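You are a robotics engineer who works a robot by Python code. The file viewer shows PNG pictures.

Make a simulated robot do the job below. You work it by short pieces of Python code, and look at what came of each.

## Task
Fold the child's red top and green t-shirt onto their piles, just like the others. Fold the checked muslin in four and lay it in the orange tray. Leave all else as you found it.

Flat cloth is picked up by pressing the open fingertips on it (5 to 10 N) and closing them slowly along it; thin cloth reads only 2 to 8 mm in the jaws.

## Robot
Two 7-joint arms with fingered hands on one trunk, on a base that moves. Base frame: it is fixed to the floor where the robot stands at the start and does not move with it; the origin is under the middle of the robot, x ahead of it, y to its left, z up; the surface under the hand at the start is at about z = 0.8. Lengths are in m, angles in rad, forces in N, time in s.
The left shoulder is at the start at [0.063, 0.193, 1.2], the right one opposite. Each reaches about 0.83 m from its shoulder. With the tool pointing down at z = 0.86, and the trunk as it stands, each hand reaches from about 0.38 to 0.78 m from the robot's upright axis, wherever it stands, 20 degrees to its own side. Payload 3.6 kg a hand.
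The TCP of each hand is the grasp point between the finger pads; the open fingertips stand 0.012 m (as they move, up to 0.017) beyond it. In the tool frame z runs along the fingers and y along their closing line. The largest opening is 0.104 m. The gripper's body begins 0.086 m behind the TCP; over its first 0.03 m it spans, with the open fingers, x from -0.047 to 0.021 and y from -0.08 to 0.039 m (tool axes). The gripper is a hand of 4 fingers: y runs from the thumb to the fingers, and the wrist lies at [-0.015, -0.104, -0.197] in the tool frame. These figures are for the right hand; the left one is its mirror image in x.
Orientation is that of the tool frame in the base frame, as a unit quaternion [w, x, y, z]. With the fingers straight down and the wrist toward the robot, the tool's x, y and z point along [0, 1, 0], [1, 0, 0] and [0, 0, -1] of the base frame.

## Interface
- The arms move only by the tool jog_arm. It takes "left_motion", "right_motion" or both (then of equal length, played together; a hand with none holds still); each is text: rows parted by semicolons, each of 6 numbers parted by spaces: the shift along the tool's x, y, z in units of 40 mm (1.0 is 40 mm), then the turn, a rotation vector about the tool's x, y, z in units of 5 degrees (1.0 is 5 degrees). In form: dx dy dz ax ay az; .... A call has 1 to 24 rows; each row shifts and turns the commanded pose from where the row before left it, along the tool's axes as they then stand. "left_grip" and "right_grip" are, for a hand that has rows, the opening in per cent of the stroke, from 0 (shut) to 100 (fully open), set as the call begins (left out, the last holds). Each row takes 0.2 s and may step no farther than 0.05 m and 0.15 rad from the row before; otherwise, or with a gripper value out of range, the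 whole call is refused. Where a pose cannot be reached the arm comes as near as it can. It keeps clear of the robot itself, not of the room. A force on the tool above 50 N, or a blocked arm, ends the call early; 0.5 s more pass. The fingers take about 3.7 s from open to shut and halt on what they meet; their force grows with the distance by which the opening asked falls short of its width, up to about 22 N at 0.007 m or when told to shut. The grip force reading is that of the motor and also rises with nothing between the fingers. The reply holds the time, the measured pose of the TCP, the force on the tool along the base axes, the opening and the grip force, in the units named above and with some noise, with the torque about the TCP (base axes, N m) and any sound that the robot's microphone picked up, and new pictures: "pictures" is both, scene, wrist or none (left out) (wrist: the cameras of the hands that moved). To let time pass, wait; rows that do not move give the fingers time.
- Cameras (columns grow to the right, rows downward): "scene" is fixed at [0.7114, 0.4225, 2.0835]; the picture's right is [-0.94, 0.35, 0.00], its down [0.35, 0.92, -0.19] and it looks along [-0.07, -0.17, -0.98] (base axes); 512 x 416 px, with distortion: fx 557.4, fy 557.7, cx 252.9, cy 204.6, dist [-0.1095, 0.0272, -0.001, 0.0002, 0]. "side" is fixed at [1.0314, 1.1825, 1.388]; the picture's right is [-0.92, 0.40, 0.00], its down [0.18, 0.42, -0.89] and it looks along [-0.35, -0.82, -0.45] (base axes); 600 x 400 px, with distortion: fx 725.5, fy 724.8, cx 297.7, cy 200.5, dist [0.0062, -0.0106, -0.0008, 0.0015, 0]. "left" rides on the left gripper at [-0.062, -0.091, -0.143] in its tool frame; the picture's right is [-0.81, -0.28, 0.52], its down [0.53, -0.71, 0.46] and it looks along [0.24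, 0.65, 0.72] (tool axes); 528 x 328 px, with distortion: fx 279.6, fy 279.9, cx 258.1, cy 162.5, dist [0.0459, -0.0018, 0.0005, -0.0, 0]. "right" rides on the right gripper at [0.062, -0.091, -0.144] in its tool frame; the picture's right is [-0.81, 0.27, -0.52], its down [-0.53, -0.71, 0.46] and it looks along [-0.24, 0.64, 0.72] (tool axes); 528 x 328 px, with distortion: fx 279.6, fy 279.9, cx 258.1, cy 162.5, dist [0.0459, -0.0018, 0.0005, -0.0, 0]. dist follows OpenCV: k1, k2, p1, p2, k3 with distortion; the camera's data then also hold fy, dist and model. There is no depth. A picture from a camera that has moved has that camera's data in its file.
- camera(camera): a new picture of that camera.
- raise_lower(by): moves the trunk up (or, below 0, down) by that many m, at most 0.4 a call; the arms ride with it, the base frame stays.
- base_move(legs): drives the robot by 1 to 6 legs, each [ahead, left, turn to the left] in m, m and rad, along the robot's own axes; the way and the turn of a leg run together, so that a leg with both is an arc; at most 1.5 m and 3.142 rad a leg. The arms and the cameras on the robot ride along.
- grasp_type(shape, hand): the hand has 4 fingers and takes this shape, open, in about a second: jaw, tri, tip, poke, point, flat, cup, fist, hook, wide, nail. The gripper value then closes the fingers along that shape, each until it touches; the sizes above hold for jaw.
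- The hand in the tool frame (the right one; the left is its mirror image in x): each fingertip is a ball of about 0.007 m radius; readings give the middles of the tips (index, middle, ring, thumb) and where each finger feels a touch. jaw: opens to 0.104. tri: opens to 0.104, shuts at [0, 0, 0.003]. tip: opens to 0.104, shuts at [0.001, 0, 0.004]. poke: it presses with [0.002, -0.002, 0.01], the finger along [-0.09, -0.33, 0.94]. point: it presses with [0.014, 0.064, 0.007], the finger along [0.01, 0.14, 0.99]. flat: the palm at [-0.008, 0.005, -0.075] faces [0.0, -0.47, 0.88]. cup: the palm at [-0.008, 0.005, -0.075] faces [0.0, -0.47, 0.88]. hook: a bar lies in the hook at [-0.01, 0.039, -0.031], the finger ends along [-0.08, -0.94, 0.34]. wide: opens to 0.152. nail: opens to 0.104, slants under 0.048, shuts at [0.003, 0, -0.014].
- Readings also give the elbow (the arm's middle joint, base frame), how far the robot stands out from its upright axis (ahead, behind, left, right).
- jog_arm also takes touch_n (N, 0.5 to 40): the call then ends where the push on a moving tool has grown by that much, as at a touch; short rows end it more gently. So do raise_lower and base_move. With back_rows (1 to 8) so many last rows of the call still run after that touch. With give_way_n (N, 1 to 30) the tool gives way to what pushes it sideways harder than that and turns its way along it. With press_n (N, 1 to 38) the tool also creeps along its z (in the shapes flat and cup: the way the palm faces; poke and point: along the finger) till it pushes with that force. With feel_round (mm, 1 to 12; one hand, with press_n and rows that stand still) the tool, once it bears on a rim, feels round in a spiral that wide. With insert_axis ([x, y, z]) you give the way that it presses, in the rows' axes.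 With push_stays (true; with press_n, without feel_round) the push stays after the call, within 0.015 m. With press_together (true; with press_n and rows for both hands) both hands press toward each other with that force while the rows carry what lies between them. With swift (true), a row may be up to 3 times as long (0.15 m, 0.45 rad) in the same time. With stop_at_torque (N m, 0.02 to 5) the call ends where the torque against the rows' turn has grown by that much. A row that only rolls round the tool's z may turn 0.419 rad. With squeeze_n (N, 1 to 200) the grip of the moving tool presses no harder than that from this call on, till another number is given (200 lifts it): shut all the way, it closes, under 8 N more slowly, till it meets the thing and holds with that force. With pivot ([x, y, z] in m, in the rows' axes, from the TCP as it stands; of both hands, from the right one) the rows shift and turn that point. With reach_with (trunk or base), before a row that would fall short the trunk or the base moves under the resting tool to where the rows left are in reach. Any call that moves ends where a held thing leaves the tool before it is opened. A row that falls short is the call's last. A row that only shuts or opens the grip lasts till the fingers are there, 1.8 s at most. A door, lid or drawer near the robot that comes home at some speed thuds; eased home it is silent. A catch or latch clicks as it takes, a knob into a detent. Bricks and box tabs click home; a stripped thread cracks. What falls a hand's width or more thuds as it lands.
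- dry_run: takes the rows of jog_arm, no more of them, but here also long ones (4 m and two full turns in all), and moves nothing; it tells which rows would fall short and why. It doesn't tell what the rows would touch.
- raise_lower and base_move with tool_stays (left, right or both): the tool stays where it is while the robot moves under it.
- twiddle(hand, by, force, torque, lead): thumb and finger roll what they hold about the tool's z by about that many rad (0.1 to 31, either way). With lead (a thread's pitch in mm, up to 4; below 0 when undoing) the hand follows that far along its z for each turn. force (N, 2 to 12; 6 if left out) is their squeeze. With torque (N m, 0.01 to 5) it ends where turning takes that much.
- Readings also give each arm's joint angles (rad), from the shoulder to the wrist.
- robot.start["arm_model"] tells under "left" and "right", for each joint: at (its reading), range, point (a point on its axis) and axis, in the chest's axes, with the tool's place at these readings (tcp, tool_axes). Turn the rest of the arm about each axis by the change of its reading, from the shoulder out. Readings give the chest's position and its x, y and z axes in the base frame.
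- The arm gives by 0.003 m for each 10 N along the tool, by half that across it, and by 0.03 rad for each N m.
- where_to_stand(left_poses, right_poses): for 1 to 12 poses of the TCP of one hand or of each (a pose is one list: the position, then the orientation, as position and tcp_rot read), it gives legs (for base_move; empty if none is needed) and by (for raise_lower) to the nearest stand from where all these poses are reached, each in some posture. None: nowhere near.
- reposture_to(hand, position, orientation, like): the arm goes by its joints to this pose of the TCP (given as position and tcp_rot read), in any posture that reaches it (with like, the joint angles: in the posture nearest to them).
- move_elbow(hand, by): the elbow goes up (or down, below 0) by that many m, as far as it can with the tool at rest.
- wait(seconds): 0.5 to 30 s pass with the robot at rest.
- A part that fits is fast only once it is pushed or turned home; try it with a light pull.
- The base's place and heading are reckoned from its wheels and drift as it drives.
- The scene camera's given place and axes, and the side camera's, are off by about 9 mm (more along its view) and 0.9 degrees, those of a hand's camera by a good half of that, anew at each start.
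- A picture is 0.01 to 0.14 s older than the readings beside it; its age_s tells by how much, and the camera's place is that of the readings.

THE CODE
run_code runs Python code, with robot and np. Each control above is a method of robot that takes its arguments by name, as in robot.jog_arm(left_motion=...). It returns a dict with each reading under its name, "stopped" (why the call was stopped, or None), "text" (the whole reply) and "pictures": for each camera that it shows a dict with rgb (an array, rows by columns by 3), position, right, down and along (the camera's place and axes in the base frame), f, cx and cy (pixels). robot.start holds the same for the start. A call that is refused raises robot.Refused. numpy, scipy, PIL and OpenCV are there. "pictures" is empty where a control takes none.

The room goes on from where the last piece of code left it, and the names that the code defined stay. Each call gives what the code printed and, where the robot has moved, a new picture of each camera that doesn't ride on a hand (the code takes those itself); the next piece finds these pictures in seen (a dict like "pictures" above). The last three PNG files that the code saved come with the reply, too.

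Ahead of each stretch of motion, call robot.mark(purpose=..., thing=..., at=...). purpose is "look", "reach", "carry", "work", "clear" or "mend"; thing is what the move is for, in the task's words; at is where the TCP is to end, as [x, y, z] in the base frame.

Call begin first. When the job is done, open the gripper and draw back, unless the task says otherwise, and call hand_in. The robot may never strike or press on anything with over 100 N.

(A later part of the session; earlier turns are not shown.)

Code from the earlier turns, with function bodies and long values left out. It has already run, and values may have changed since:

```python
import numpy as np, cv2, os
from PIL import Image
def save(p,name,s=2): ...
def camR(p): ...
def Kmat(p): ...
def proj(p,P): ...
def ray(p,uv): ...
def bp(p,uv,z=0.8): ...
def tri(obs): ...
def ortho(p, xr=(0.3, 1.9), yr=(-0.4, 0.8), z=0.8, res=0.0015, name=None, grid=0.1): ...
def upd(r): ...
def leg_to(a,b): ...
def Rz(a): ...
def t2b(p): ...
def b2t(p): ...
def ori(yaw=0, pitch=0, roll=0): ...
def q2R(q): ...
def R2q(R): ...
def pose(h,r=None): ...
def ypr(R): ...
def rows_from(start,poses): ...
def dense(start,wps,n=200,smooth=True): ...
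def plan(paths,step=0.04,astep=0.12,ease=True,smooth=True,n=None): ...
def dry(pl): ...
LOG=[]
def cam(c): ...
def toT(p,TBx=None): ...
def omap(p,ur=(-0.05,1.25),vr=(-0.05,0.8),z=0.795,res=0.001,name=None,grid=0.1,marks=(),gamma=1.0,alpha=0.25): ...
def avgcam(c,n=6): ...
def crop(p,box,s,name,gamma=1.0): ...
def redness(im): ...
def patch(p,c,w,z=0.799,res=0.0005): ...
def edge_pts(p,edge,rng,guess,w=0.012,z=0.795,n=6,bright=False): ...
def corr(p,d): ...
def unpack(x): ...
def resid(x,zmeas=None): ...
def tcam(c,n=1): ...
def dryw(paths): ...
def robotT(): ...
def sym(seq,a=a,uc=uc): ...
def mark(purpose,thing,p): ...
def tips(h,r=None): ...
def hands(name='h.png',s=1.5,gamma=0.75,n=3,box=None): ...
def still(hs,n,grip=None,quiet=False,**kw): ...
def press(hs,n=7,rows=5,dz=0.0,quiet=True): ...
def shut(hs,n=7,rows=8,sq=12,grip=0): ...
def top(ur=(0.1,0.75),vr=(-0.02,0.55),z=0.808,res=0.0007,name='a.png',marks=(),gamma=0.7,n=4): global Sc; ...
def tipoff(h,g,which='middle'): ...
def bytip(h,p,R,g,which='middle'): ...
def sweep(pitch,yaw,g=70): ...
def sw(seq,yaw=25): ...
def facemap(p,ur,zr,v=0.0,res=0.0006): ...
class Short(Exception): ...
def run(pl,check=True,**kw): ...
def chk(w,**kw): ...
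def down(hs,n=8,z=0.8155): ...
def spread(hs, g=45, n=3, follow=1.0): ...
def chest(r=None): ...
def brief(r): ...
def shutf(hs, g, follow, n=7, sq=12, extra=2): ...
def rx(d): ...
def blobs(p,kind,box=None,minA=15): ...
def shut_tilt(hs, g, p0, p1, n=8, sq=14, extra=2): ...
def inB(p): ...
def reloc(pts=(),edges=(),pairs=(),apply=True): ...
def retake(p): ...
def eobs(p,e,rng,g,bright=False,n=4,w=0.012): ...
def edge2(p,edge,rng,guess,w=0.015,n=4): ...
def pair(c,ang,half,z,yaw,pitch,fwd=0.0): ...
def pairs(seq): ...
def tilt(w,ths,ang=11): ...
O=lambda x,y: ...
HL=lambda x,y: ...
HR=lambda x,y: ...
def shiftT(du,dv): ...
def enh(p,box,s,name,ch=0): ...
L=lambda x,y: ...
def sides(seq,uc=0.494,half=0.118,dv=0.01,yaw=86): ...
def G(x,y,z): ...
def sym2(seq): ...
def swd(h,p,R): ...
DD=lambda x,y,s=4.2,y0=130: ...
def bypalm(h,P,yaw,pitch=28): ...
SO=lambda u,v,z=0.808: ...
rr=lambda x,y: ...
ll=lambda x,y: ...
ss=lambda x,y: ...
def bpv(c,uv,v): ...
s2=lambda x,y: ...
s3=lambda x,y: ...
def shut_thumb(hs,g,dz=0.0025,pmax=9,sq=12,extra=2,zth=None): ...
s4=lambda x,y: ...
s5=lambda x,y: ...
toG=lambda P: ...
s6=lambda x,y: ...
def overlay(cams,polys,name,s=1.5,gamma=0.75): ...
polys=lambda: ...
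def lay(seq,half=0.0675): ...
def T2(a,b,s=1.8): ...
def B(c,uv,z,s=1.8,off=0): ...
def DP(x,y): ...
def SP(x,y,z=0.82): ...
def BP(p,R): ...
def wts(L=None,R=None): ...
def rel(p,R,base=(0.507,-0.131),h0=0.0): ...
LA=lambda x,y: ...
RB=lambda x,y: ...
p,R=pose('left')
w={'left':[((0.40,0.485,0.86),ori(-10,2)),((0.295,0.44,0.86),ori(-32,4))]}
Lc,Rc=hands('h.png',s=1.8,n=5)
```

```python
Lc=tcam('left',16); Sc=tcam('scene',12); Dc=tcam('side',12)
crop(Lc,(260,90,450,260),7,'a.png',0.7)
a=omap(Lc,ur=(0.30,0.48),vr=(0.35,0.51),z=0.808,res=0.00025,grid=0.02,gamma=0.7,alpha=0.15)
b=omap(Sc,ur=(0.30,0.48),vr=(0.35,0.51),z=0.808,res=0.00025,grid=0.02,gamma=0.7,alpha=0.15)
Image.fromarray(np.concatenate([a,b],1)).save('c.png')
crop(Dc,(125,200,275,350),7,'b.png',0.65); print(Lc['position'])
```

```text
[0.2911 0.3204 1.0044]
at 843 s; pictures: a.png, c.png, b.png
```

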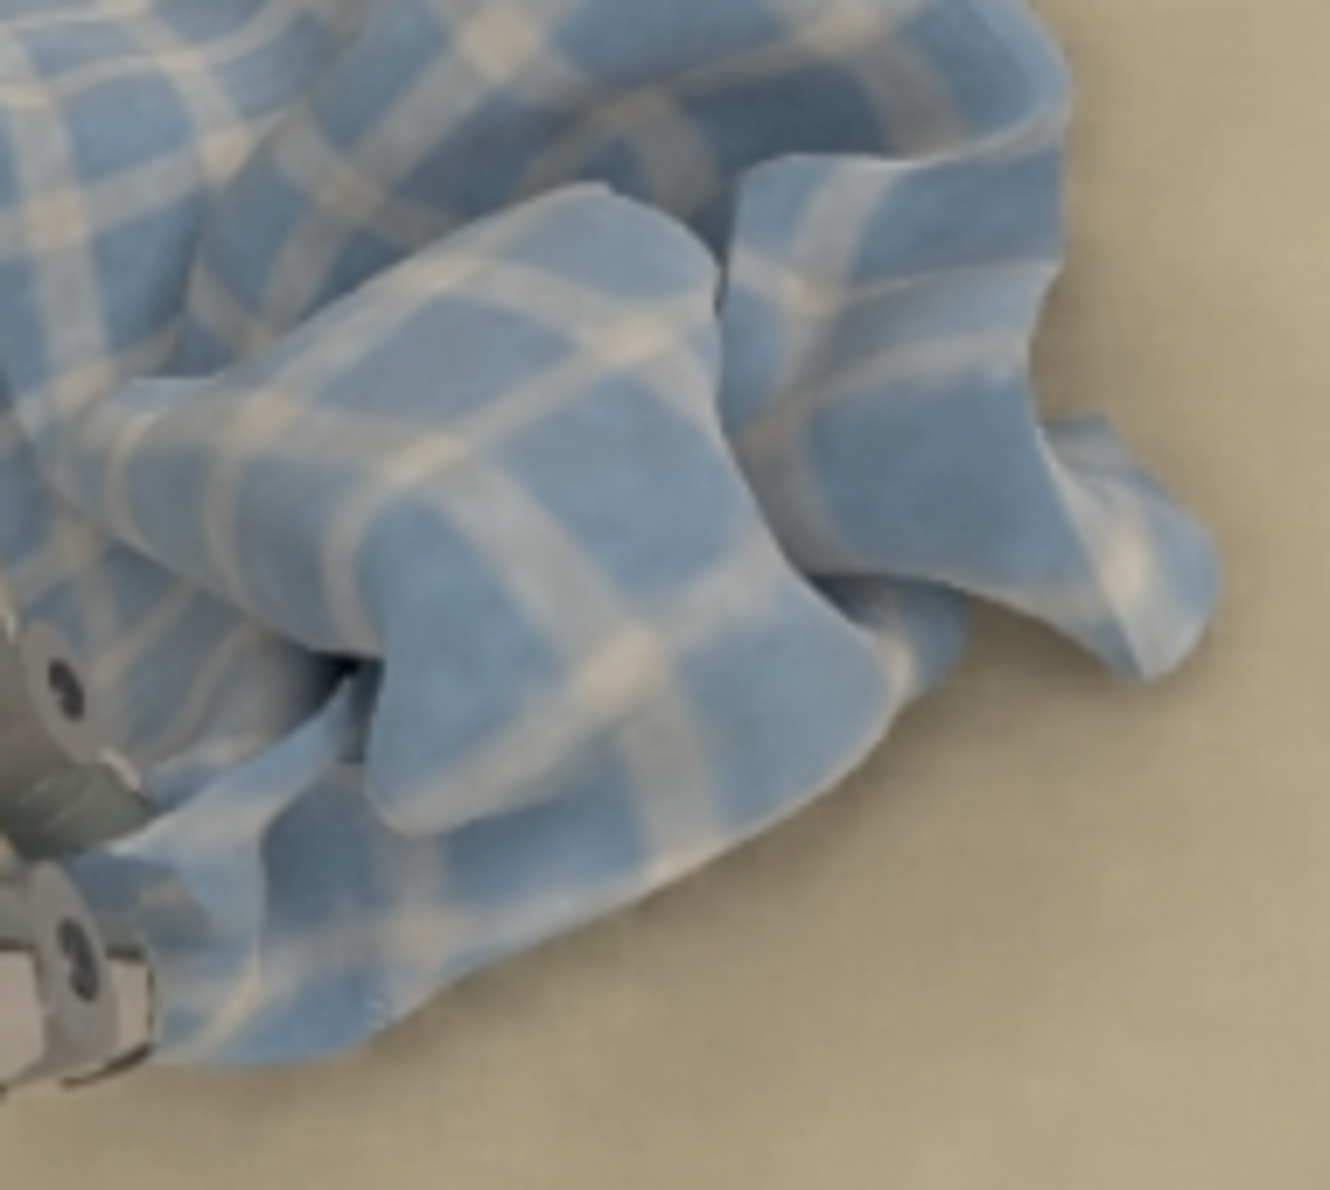

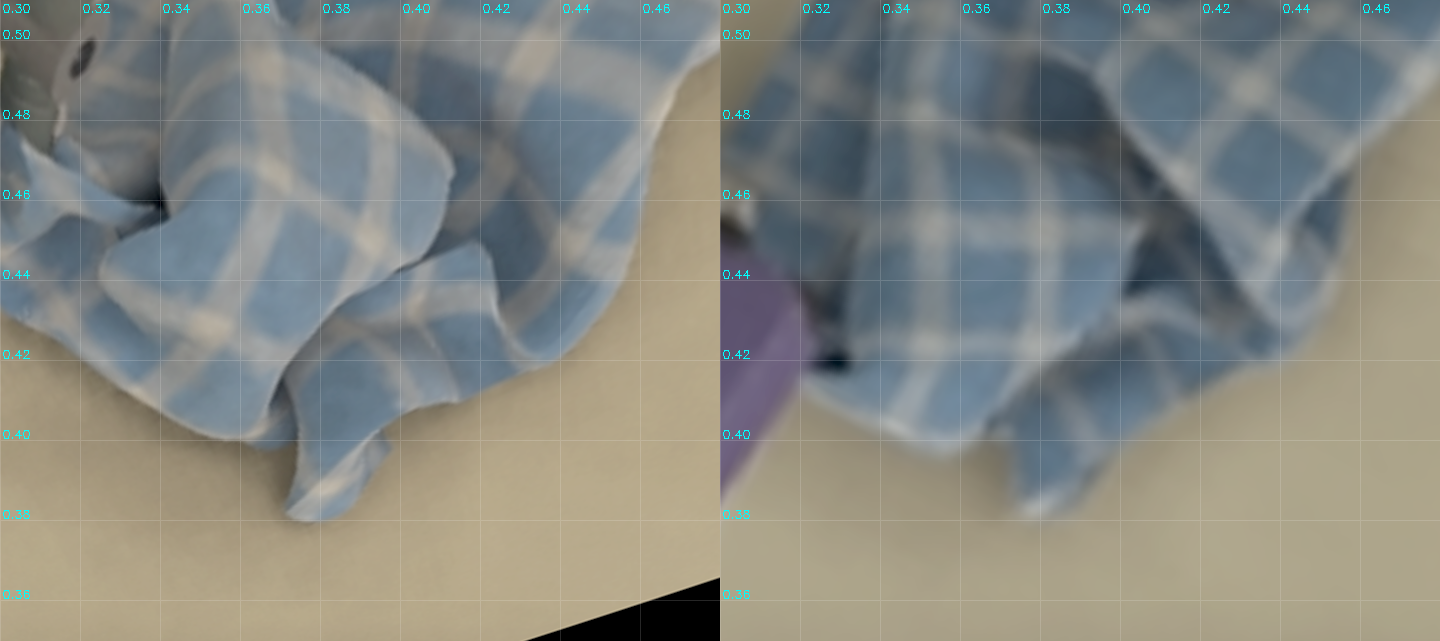

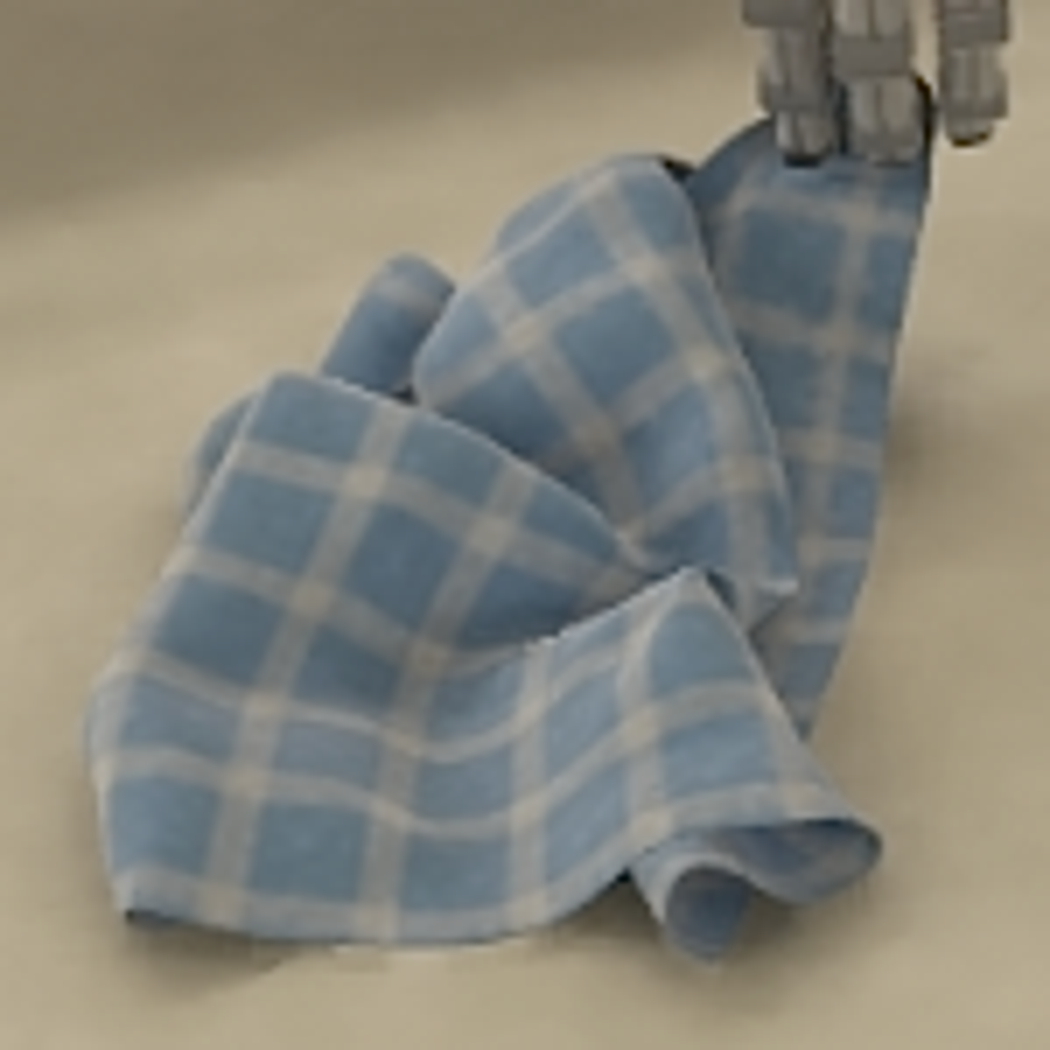

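```python
mark('reach','checked muslin',(0.385,0.39,0.813))
r=upd(robot.raise_lower(by=0.12,tool_stays='both')); LOG.append(r['text']); brief(r); print(chest())
w={'left':[((0.285,0.445,0.89),ori(-32,5)),((0.275,0.45,0.92),ori(-32,6))],'right':[((0.50,0.43,0.95),ori(60,4)),((0.405,0.385,0.885),ori(92,0))]}
print(chk(w)); run(plan(w,step=0.035),grip={'right':45})
Lc,Rc=hands('h.png',s=1.8,n=6)
top(ur=(0.2,0.6),vr=(0.3,0.68),res=0.0004)
```

```text
t=845.7 stopped=None
  left: p=[0.2947 0.4402 0.8591] ypr=[-32.2   4.1   0.3] F=[ 0.1  0.2 -0.1] open=0.0 grip=12.2
  right: p=[0.6491 0.5541 0.9846] ypr=[13.7  6.4  0. ] F=[ 0.3  0.4 -0.3] open=0.0402 grip=0.1 
  stops so far: 1
  elbows [0.076 0.097 1.022] [0.857 0.208 1.096] trunk [-0.397, 0.139]
(array([ 0.5082, -0.0684,  1.1728]), np.float64(28.528771199896532), {'left': array([ 0.3161, -0.0467,  1.1632]), 'right': array([ 0.7012, -0.0549,  1.1632])})
every row is in reach
t=848.8 stopped=None
  left: p=[0.2743 0.4505 0.9216] ypr=[-32.1   5.8  -0. ] F=[ 0.   0.  -0.2] open=0.0 grip=12.1
  right: p=[0.4046 0.3848 0.8864] ypr=[92.1  0.1 -0.1] F=[0.3 0.7 0. ] open=0.0467 grip=0.0 
  left joints allow a turn about the tool's z of: [2.793, -2.967] | right joints allow a turn about the tool's z of: [2.618, -1.047] | stops so far: 1
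  elbows [0.066 0.102 1.046] [0.74  0.234 1.048] trunk [-0.397, 0.139]
at 849 s; pictures: scene, side, h.png, a.png
```

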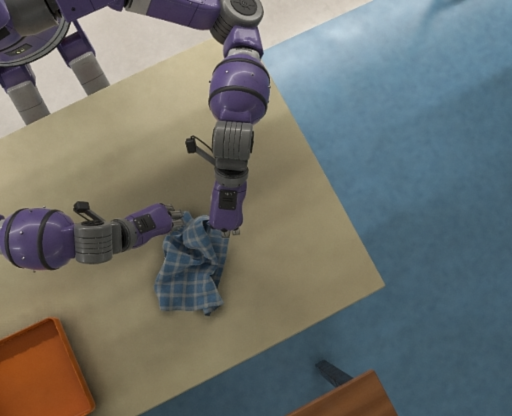

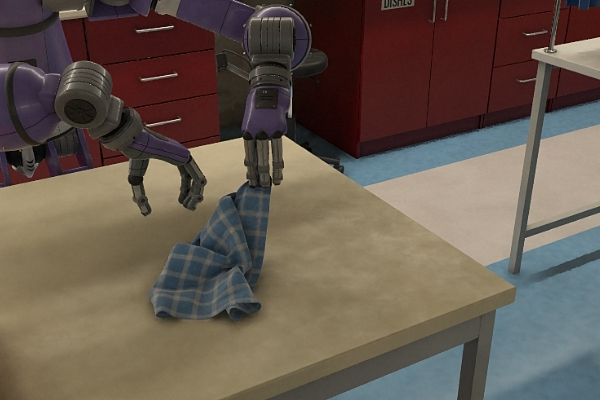

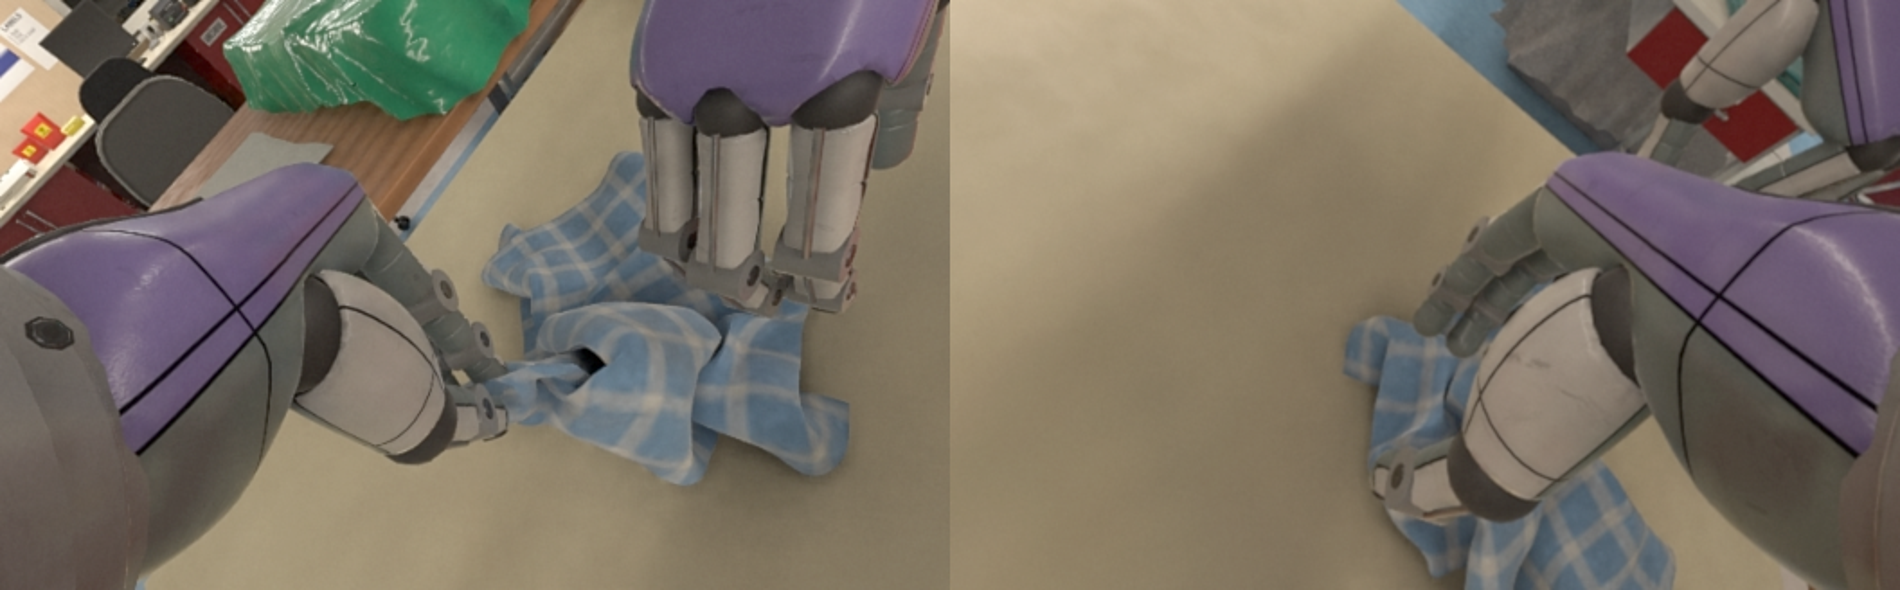

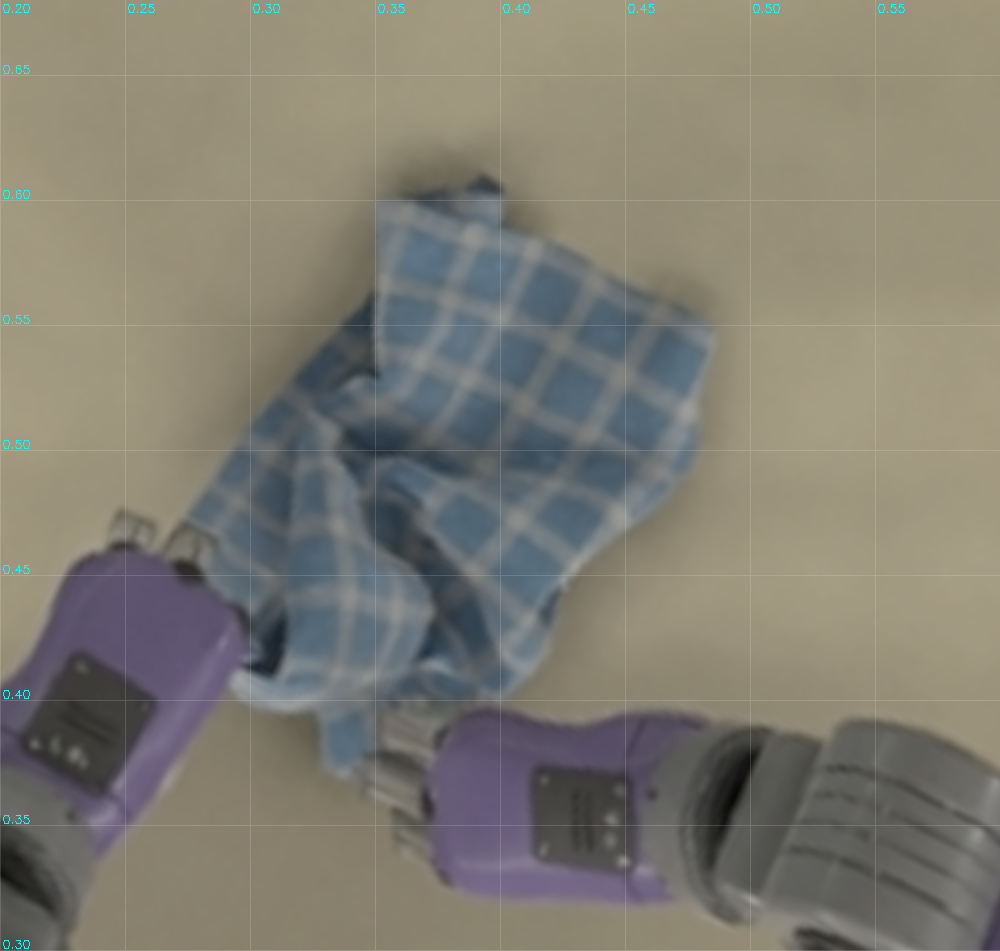

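```python
Lc=tcam('left',12); Rc=tcam('right',12)
a=omap(Lc,ur=(0.26,0.42),vr=(0.34,0.48),z=0.808,res=0.00022,grid=0.02,gamma=0.65,alpha=0.15)
b=omap(Rc,ur=(0.26,0.42),vr=(0.34,0.48),z=0.808,res=0.00022,grid=0.02,gamma=0.55,alpha=0.15)
Image.fromarray(np.concatenate([a,b],1)).save('c.png')
crop(Lc,(270,150,490,290),6,'a.png',0.7); crop(Rc,(195,155,315,300),7,'b.png',0.55); print(Lc['position'],Rc['position'])
```

```text
[0.2683 0.327  1.0625] [0.4996 0.3223 1.0286]
at 849 s; pictures: c.png, a.png, b.png
```

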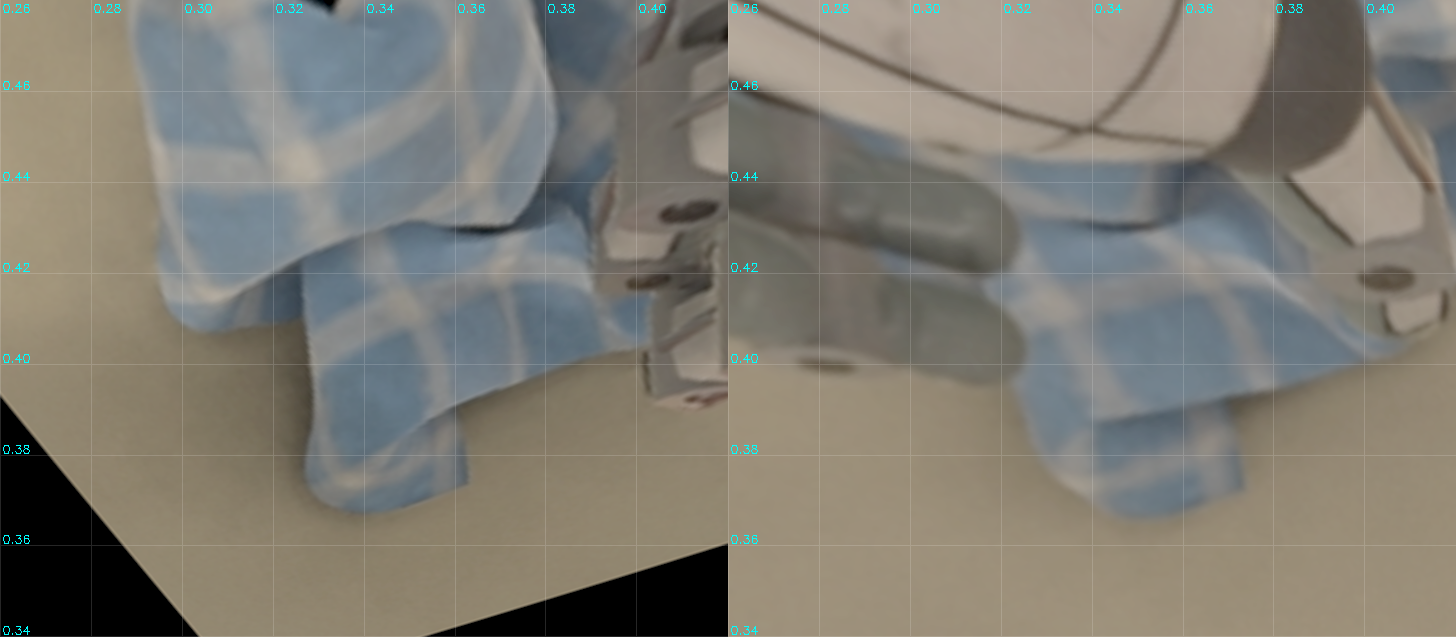

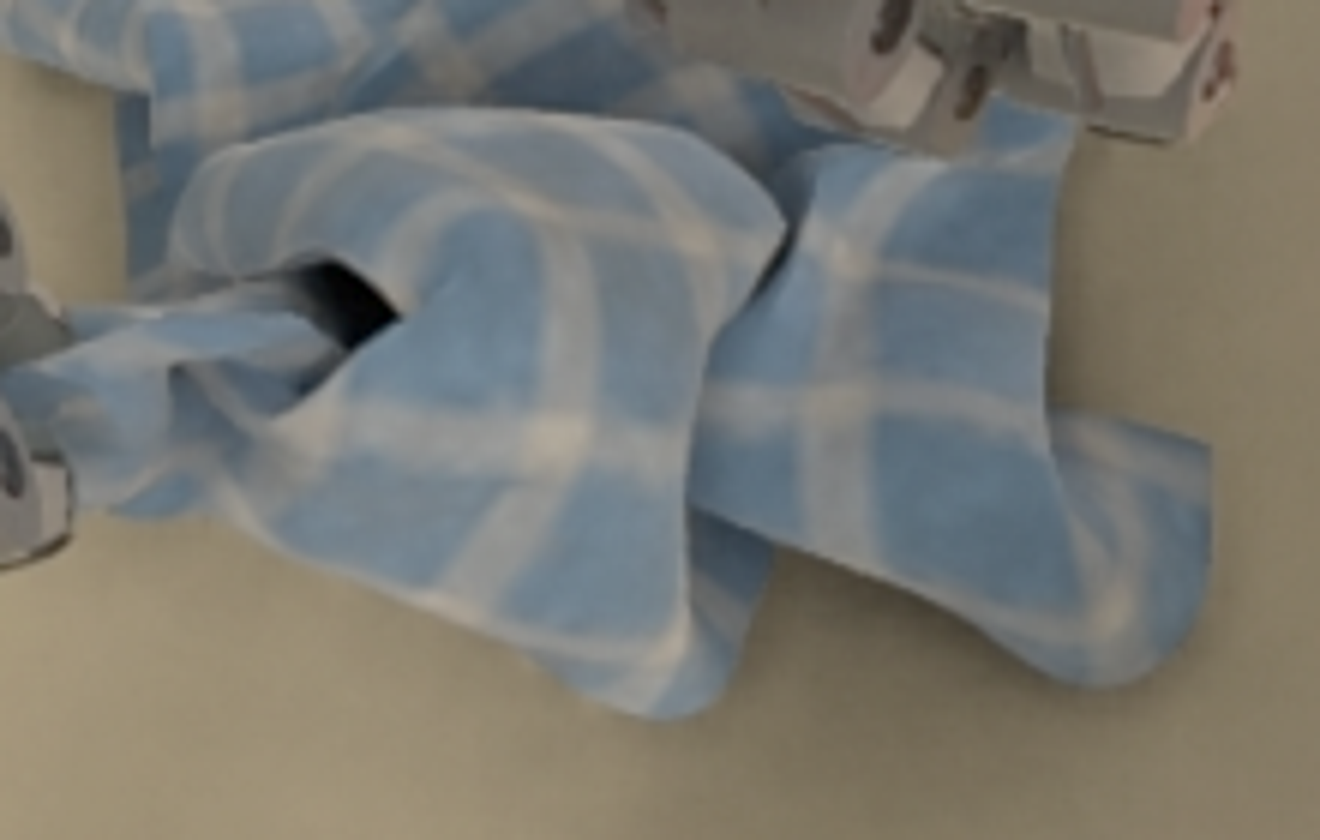

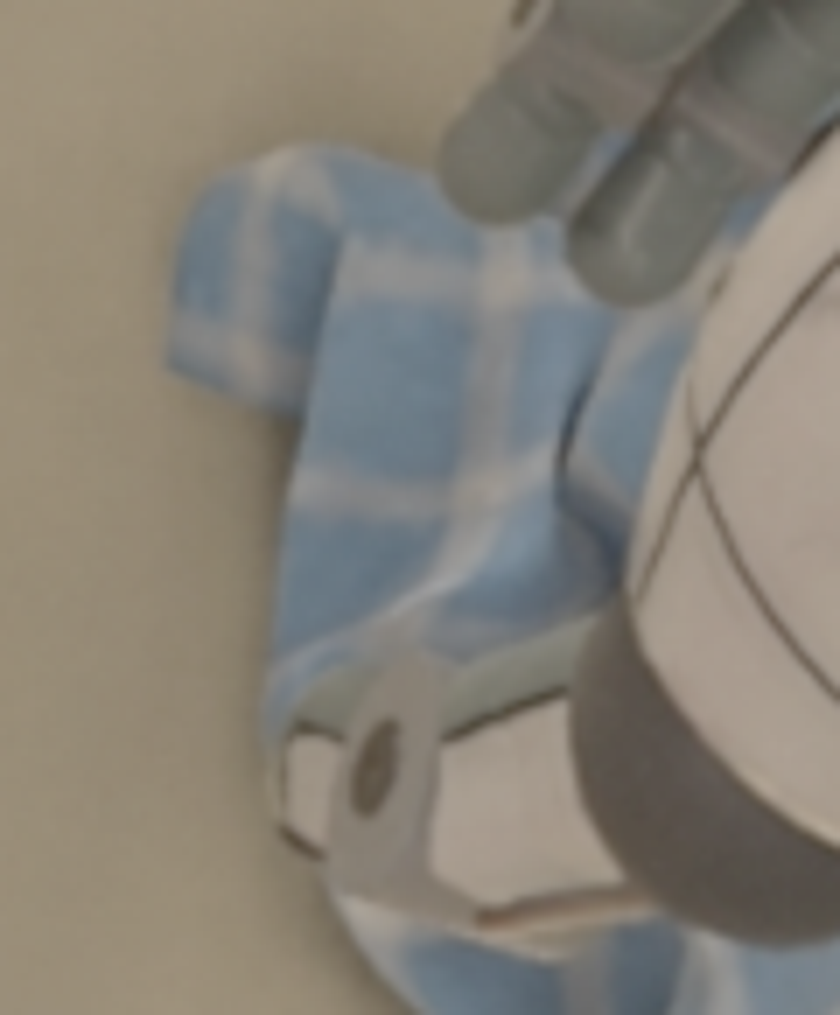

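```python
w={'right':[((0.352,0.383,0.855),ori(90,0)),((0.347,0.384,0.822),ori(90,0))]}
print(chk(w)); run(plan(w,step=0.02),grip={'right':52},quiet=True)
down(['right'],6); print(tips('right'))
Lc,Rc=hands('h.png',s=1.8,n=4)
```

```text
every row is in reach
press right p [0.347  0.3844 0.8125] F [1.5 0.9 8.2] centre of load (tool) [ 0.014 -0.    -0.001] None
[[0.3125 0.3782 0.8091]
 [0.3131 0.3957 0.8086]
 [0.3119 0.412  0.8126]
 [0.3822 0.3846 0.8091]]
at 852 s; pictures: scene, side, h.png
```

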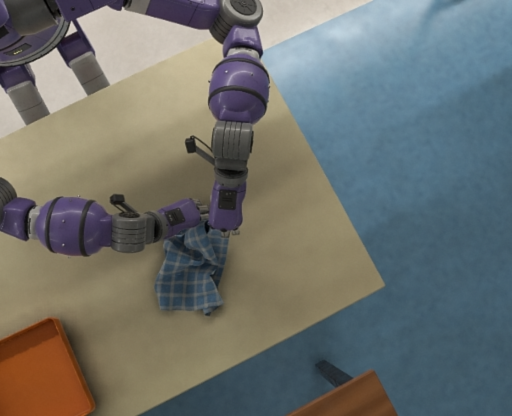

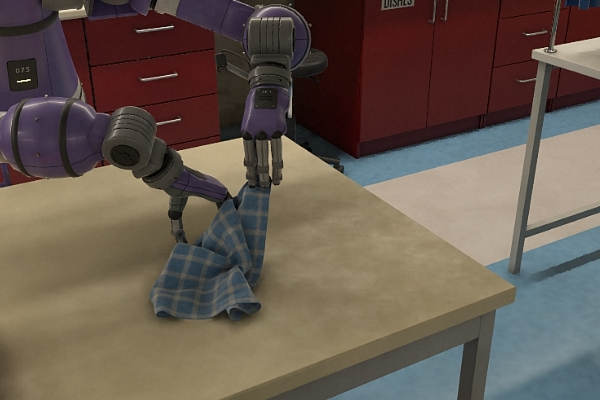

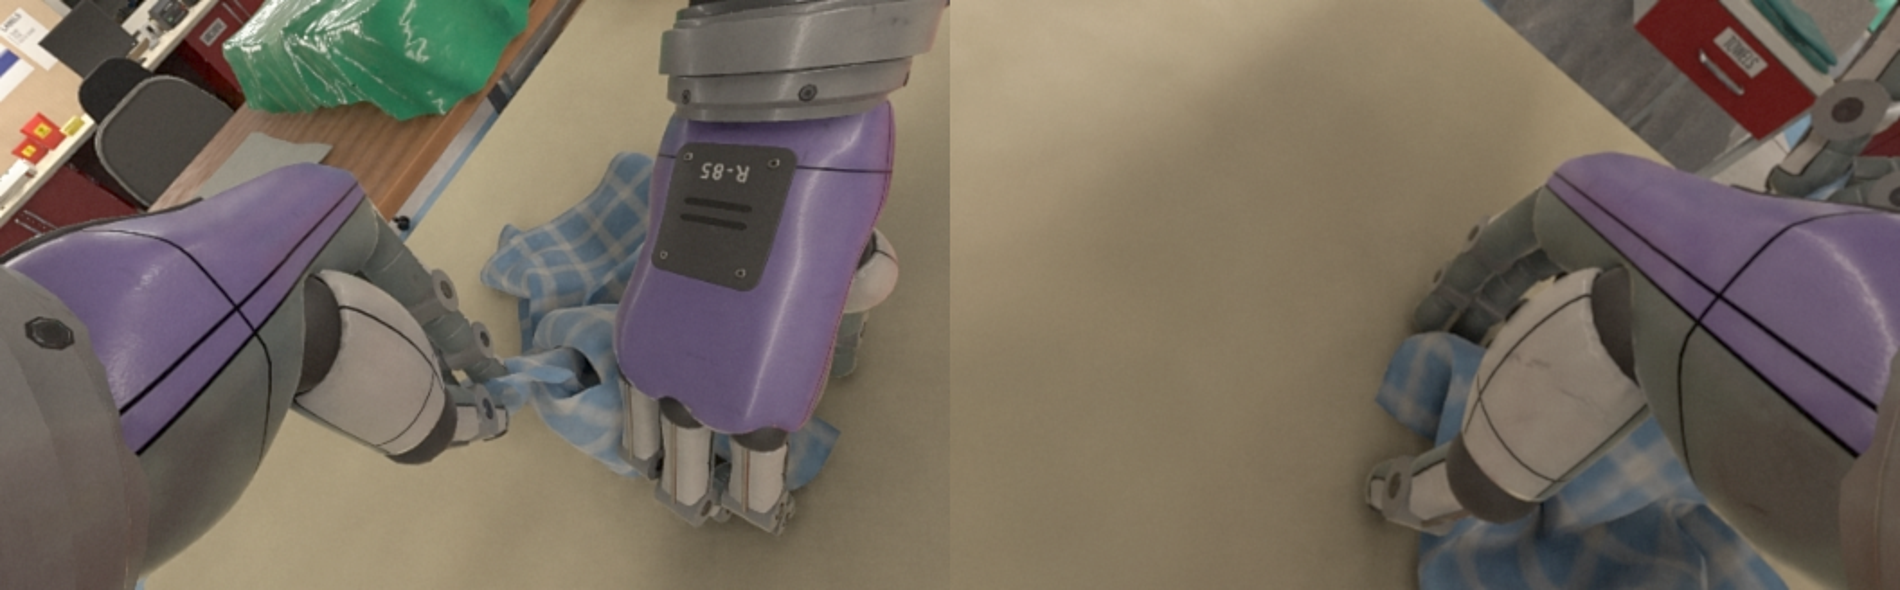

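```python
shutf(['right'],52,0.0,n=6,sq=12)
p,R=pose('right')
mark('work','checked muslin',(0.53,0.40,1.12))
w={'right':[(p+[0.012,-0.003,0.03],R),((0.42,0.385,0.92),ori(80,4))]}
print(chk(w)); run(plan(w,step=0.02))
Lc,Rc=hands('h.png',s=1.8,n=4)
```

```text
shut right p [0.3472 0.3848 0.8132] open 0.0 grip 11.7 F [1.3, 0.8, 5.5] tips [[0.0069, 0.0031, 0.0045], [-0.0116, 0.0005, 0.0043], [-0.0281, 0.0, 0.0003], [0.0002, -0.0096, 0.0045]] None 
every row is in reach
t=858.7 stopped=None
  left: p=[0.2744 0.4504 0.9213] ypr=[-32.1   5.8  -0. ] F=[ 0.2 -0.1  0.1] open=0.0 grip=11.9
  right: p=[0.4199 0.3846 0.9162] ypr=[80.   4.4  0.1] F=[0.5 0.5 0. ] open=0.0 grip=11.6 
  right joints allow a turn about the tool's z of: [3.316, -1.396] | stops so far: 1
  elbows [0.067 0.102 1.047] [0.778 0.225 1.048] trunk [-0.398, 0.138]
at 859 s; pictures: scene, side, h.png
```

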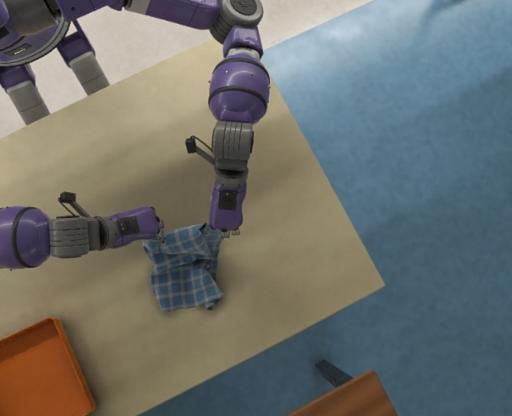

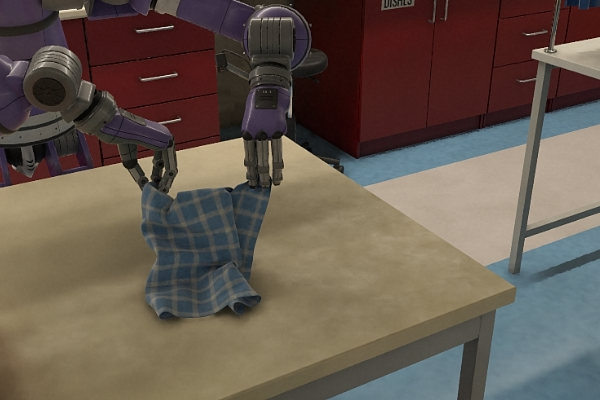

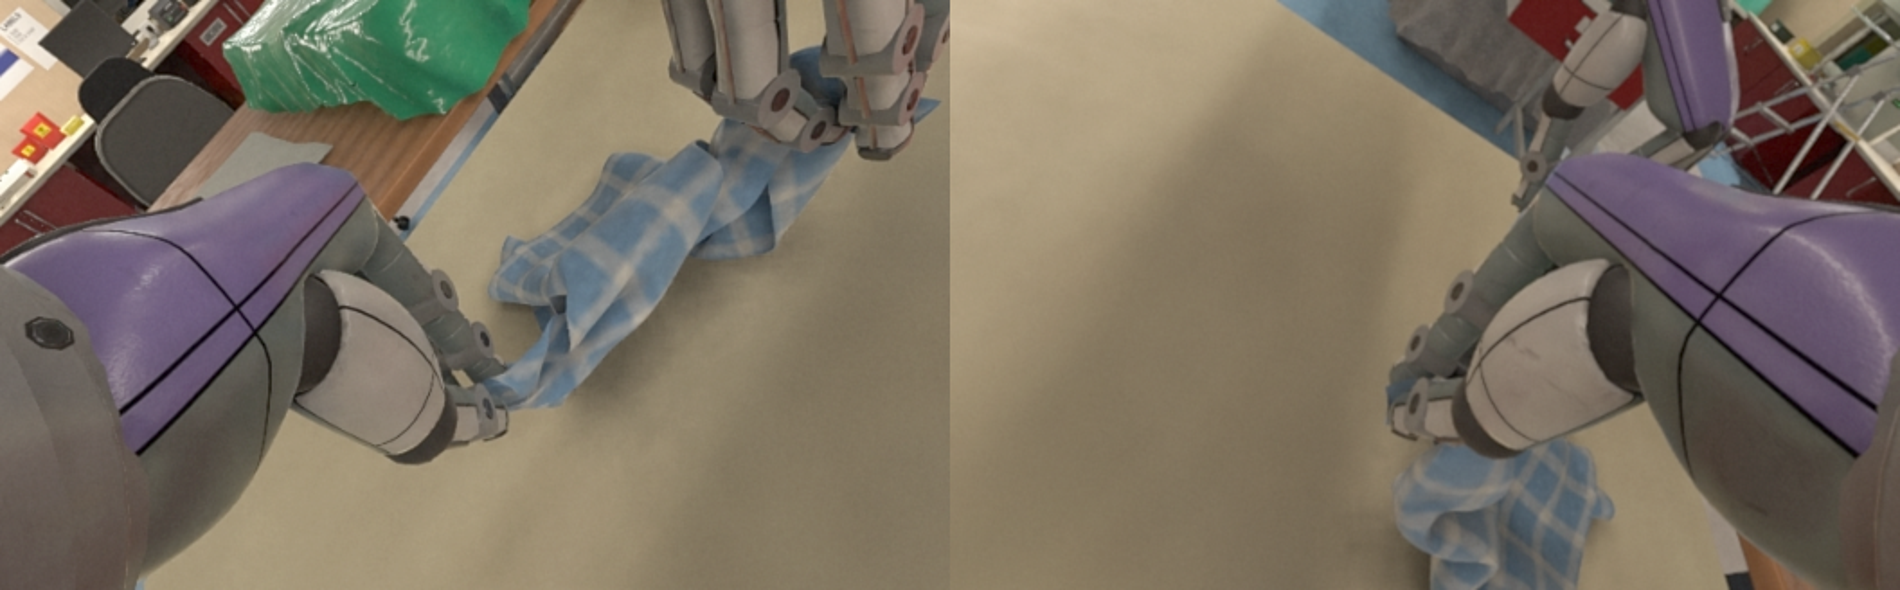

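```python
w={'left':[((0.295,0.44,1.02),ori(-35,14)),((0.32,0.43,1.14),ori(-38,24))],'right':[((0.48,0.405,1.02),ori(68,14)),((0.535,0.43,1.14),ori(55,24))]}
print(chk(w)); run(plan(w,step=0.03))
Lc,Rc=hands('h.png',s=1.8,n=4)
Dc=tcam('side',8); crop(Dc,(40,0,340,330),3,'a.png',0.7)
```

```text
every row is in reach
t=861.3 stopped=None
  left: p=[0.3215 0.4297 1.1407] ypr=[-37.7  24.1  -0.2] F=[ 4.4  0.5 -0.1] open=0.0 grip=11.8
  right: p=[0.5318 0.429  1.1424] ypr=[55.4 24.  -0.4] F=[-4.5 -0.3 -0.5] open=0.0 grip=12.2 
  left joints allow a turn about the tool's z of: [2.967, -2.793] | right joints allow a turn about the tool's z of: [3.491, -2.793] | stops so far: 1
  elbows [0.063 0.123 1.096] [0.876 0.2   1.116] trunk [-0.398, 0.138]
at 862 s; pictures: scene, side, h.png, a.png
```

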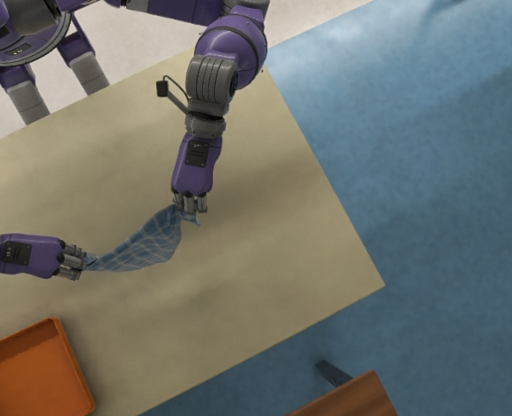

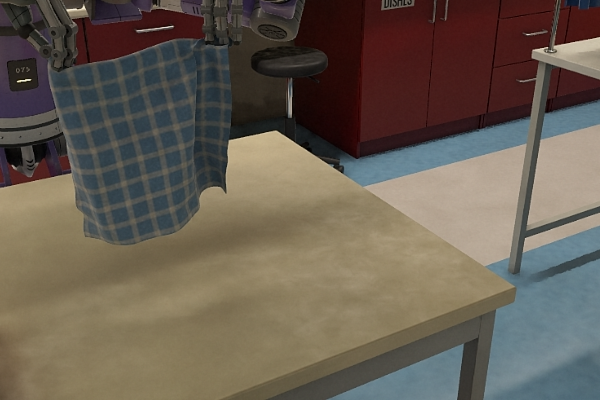

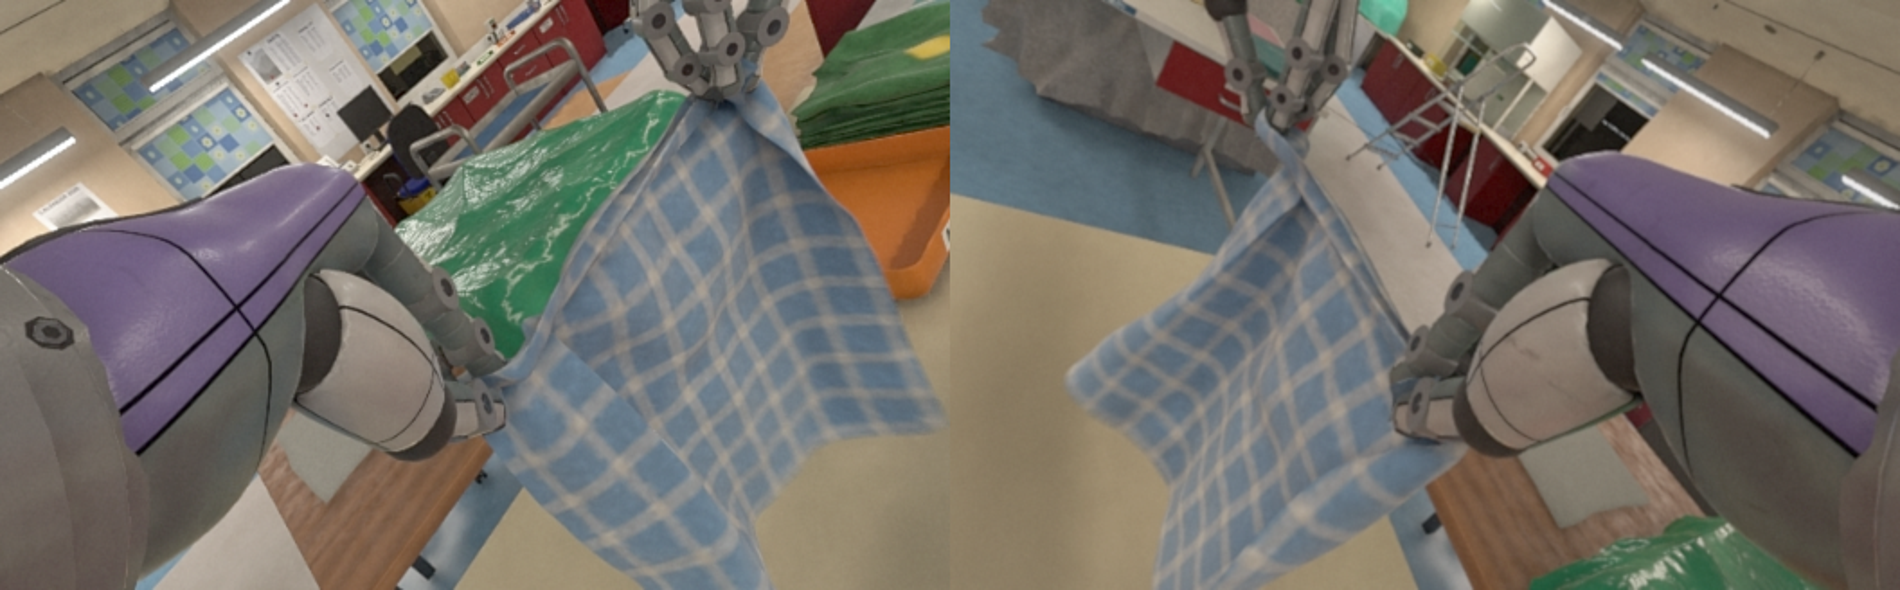

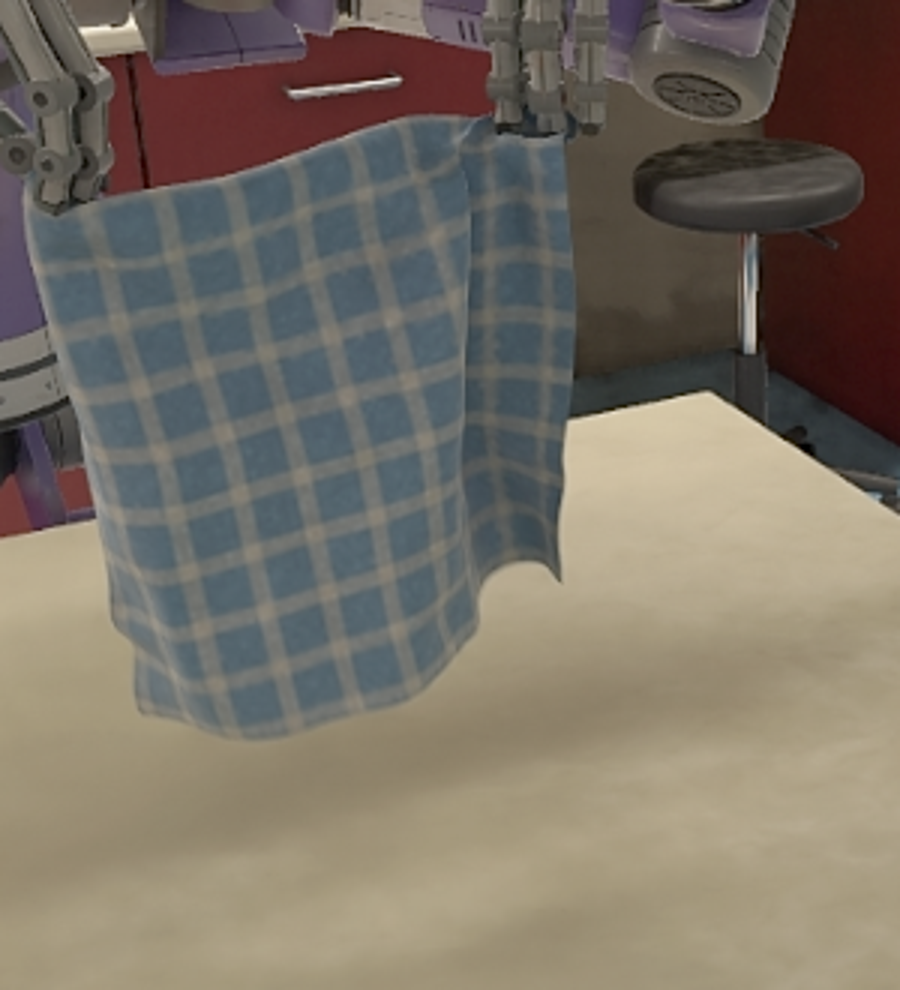

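```python
Lc,Rc=hands('h.png',s=1.8,n=8)
Dc=tcam('side',8); crop(Dc,(40,0,260,260),4.5,'a.png',0.7)
Sc=tcam('scene',8); crop(Sc,(60,170,230,310),6,'b.png',0.7)
```

```text
at 864 s; pictures: h.png, a.png, b.png
```

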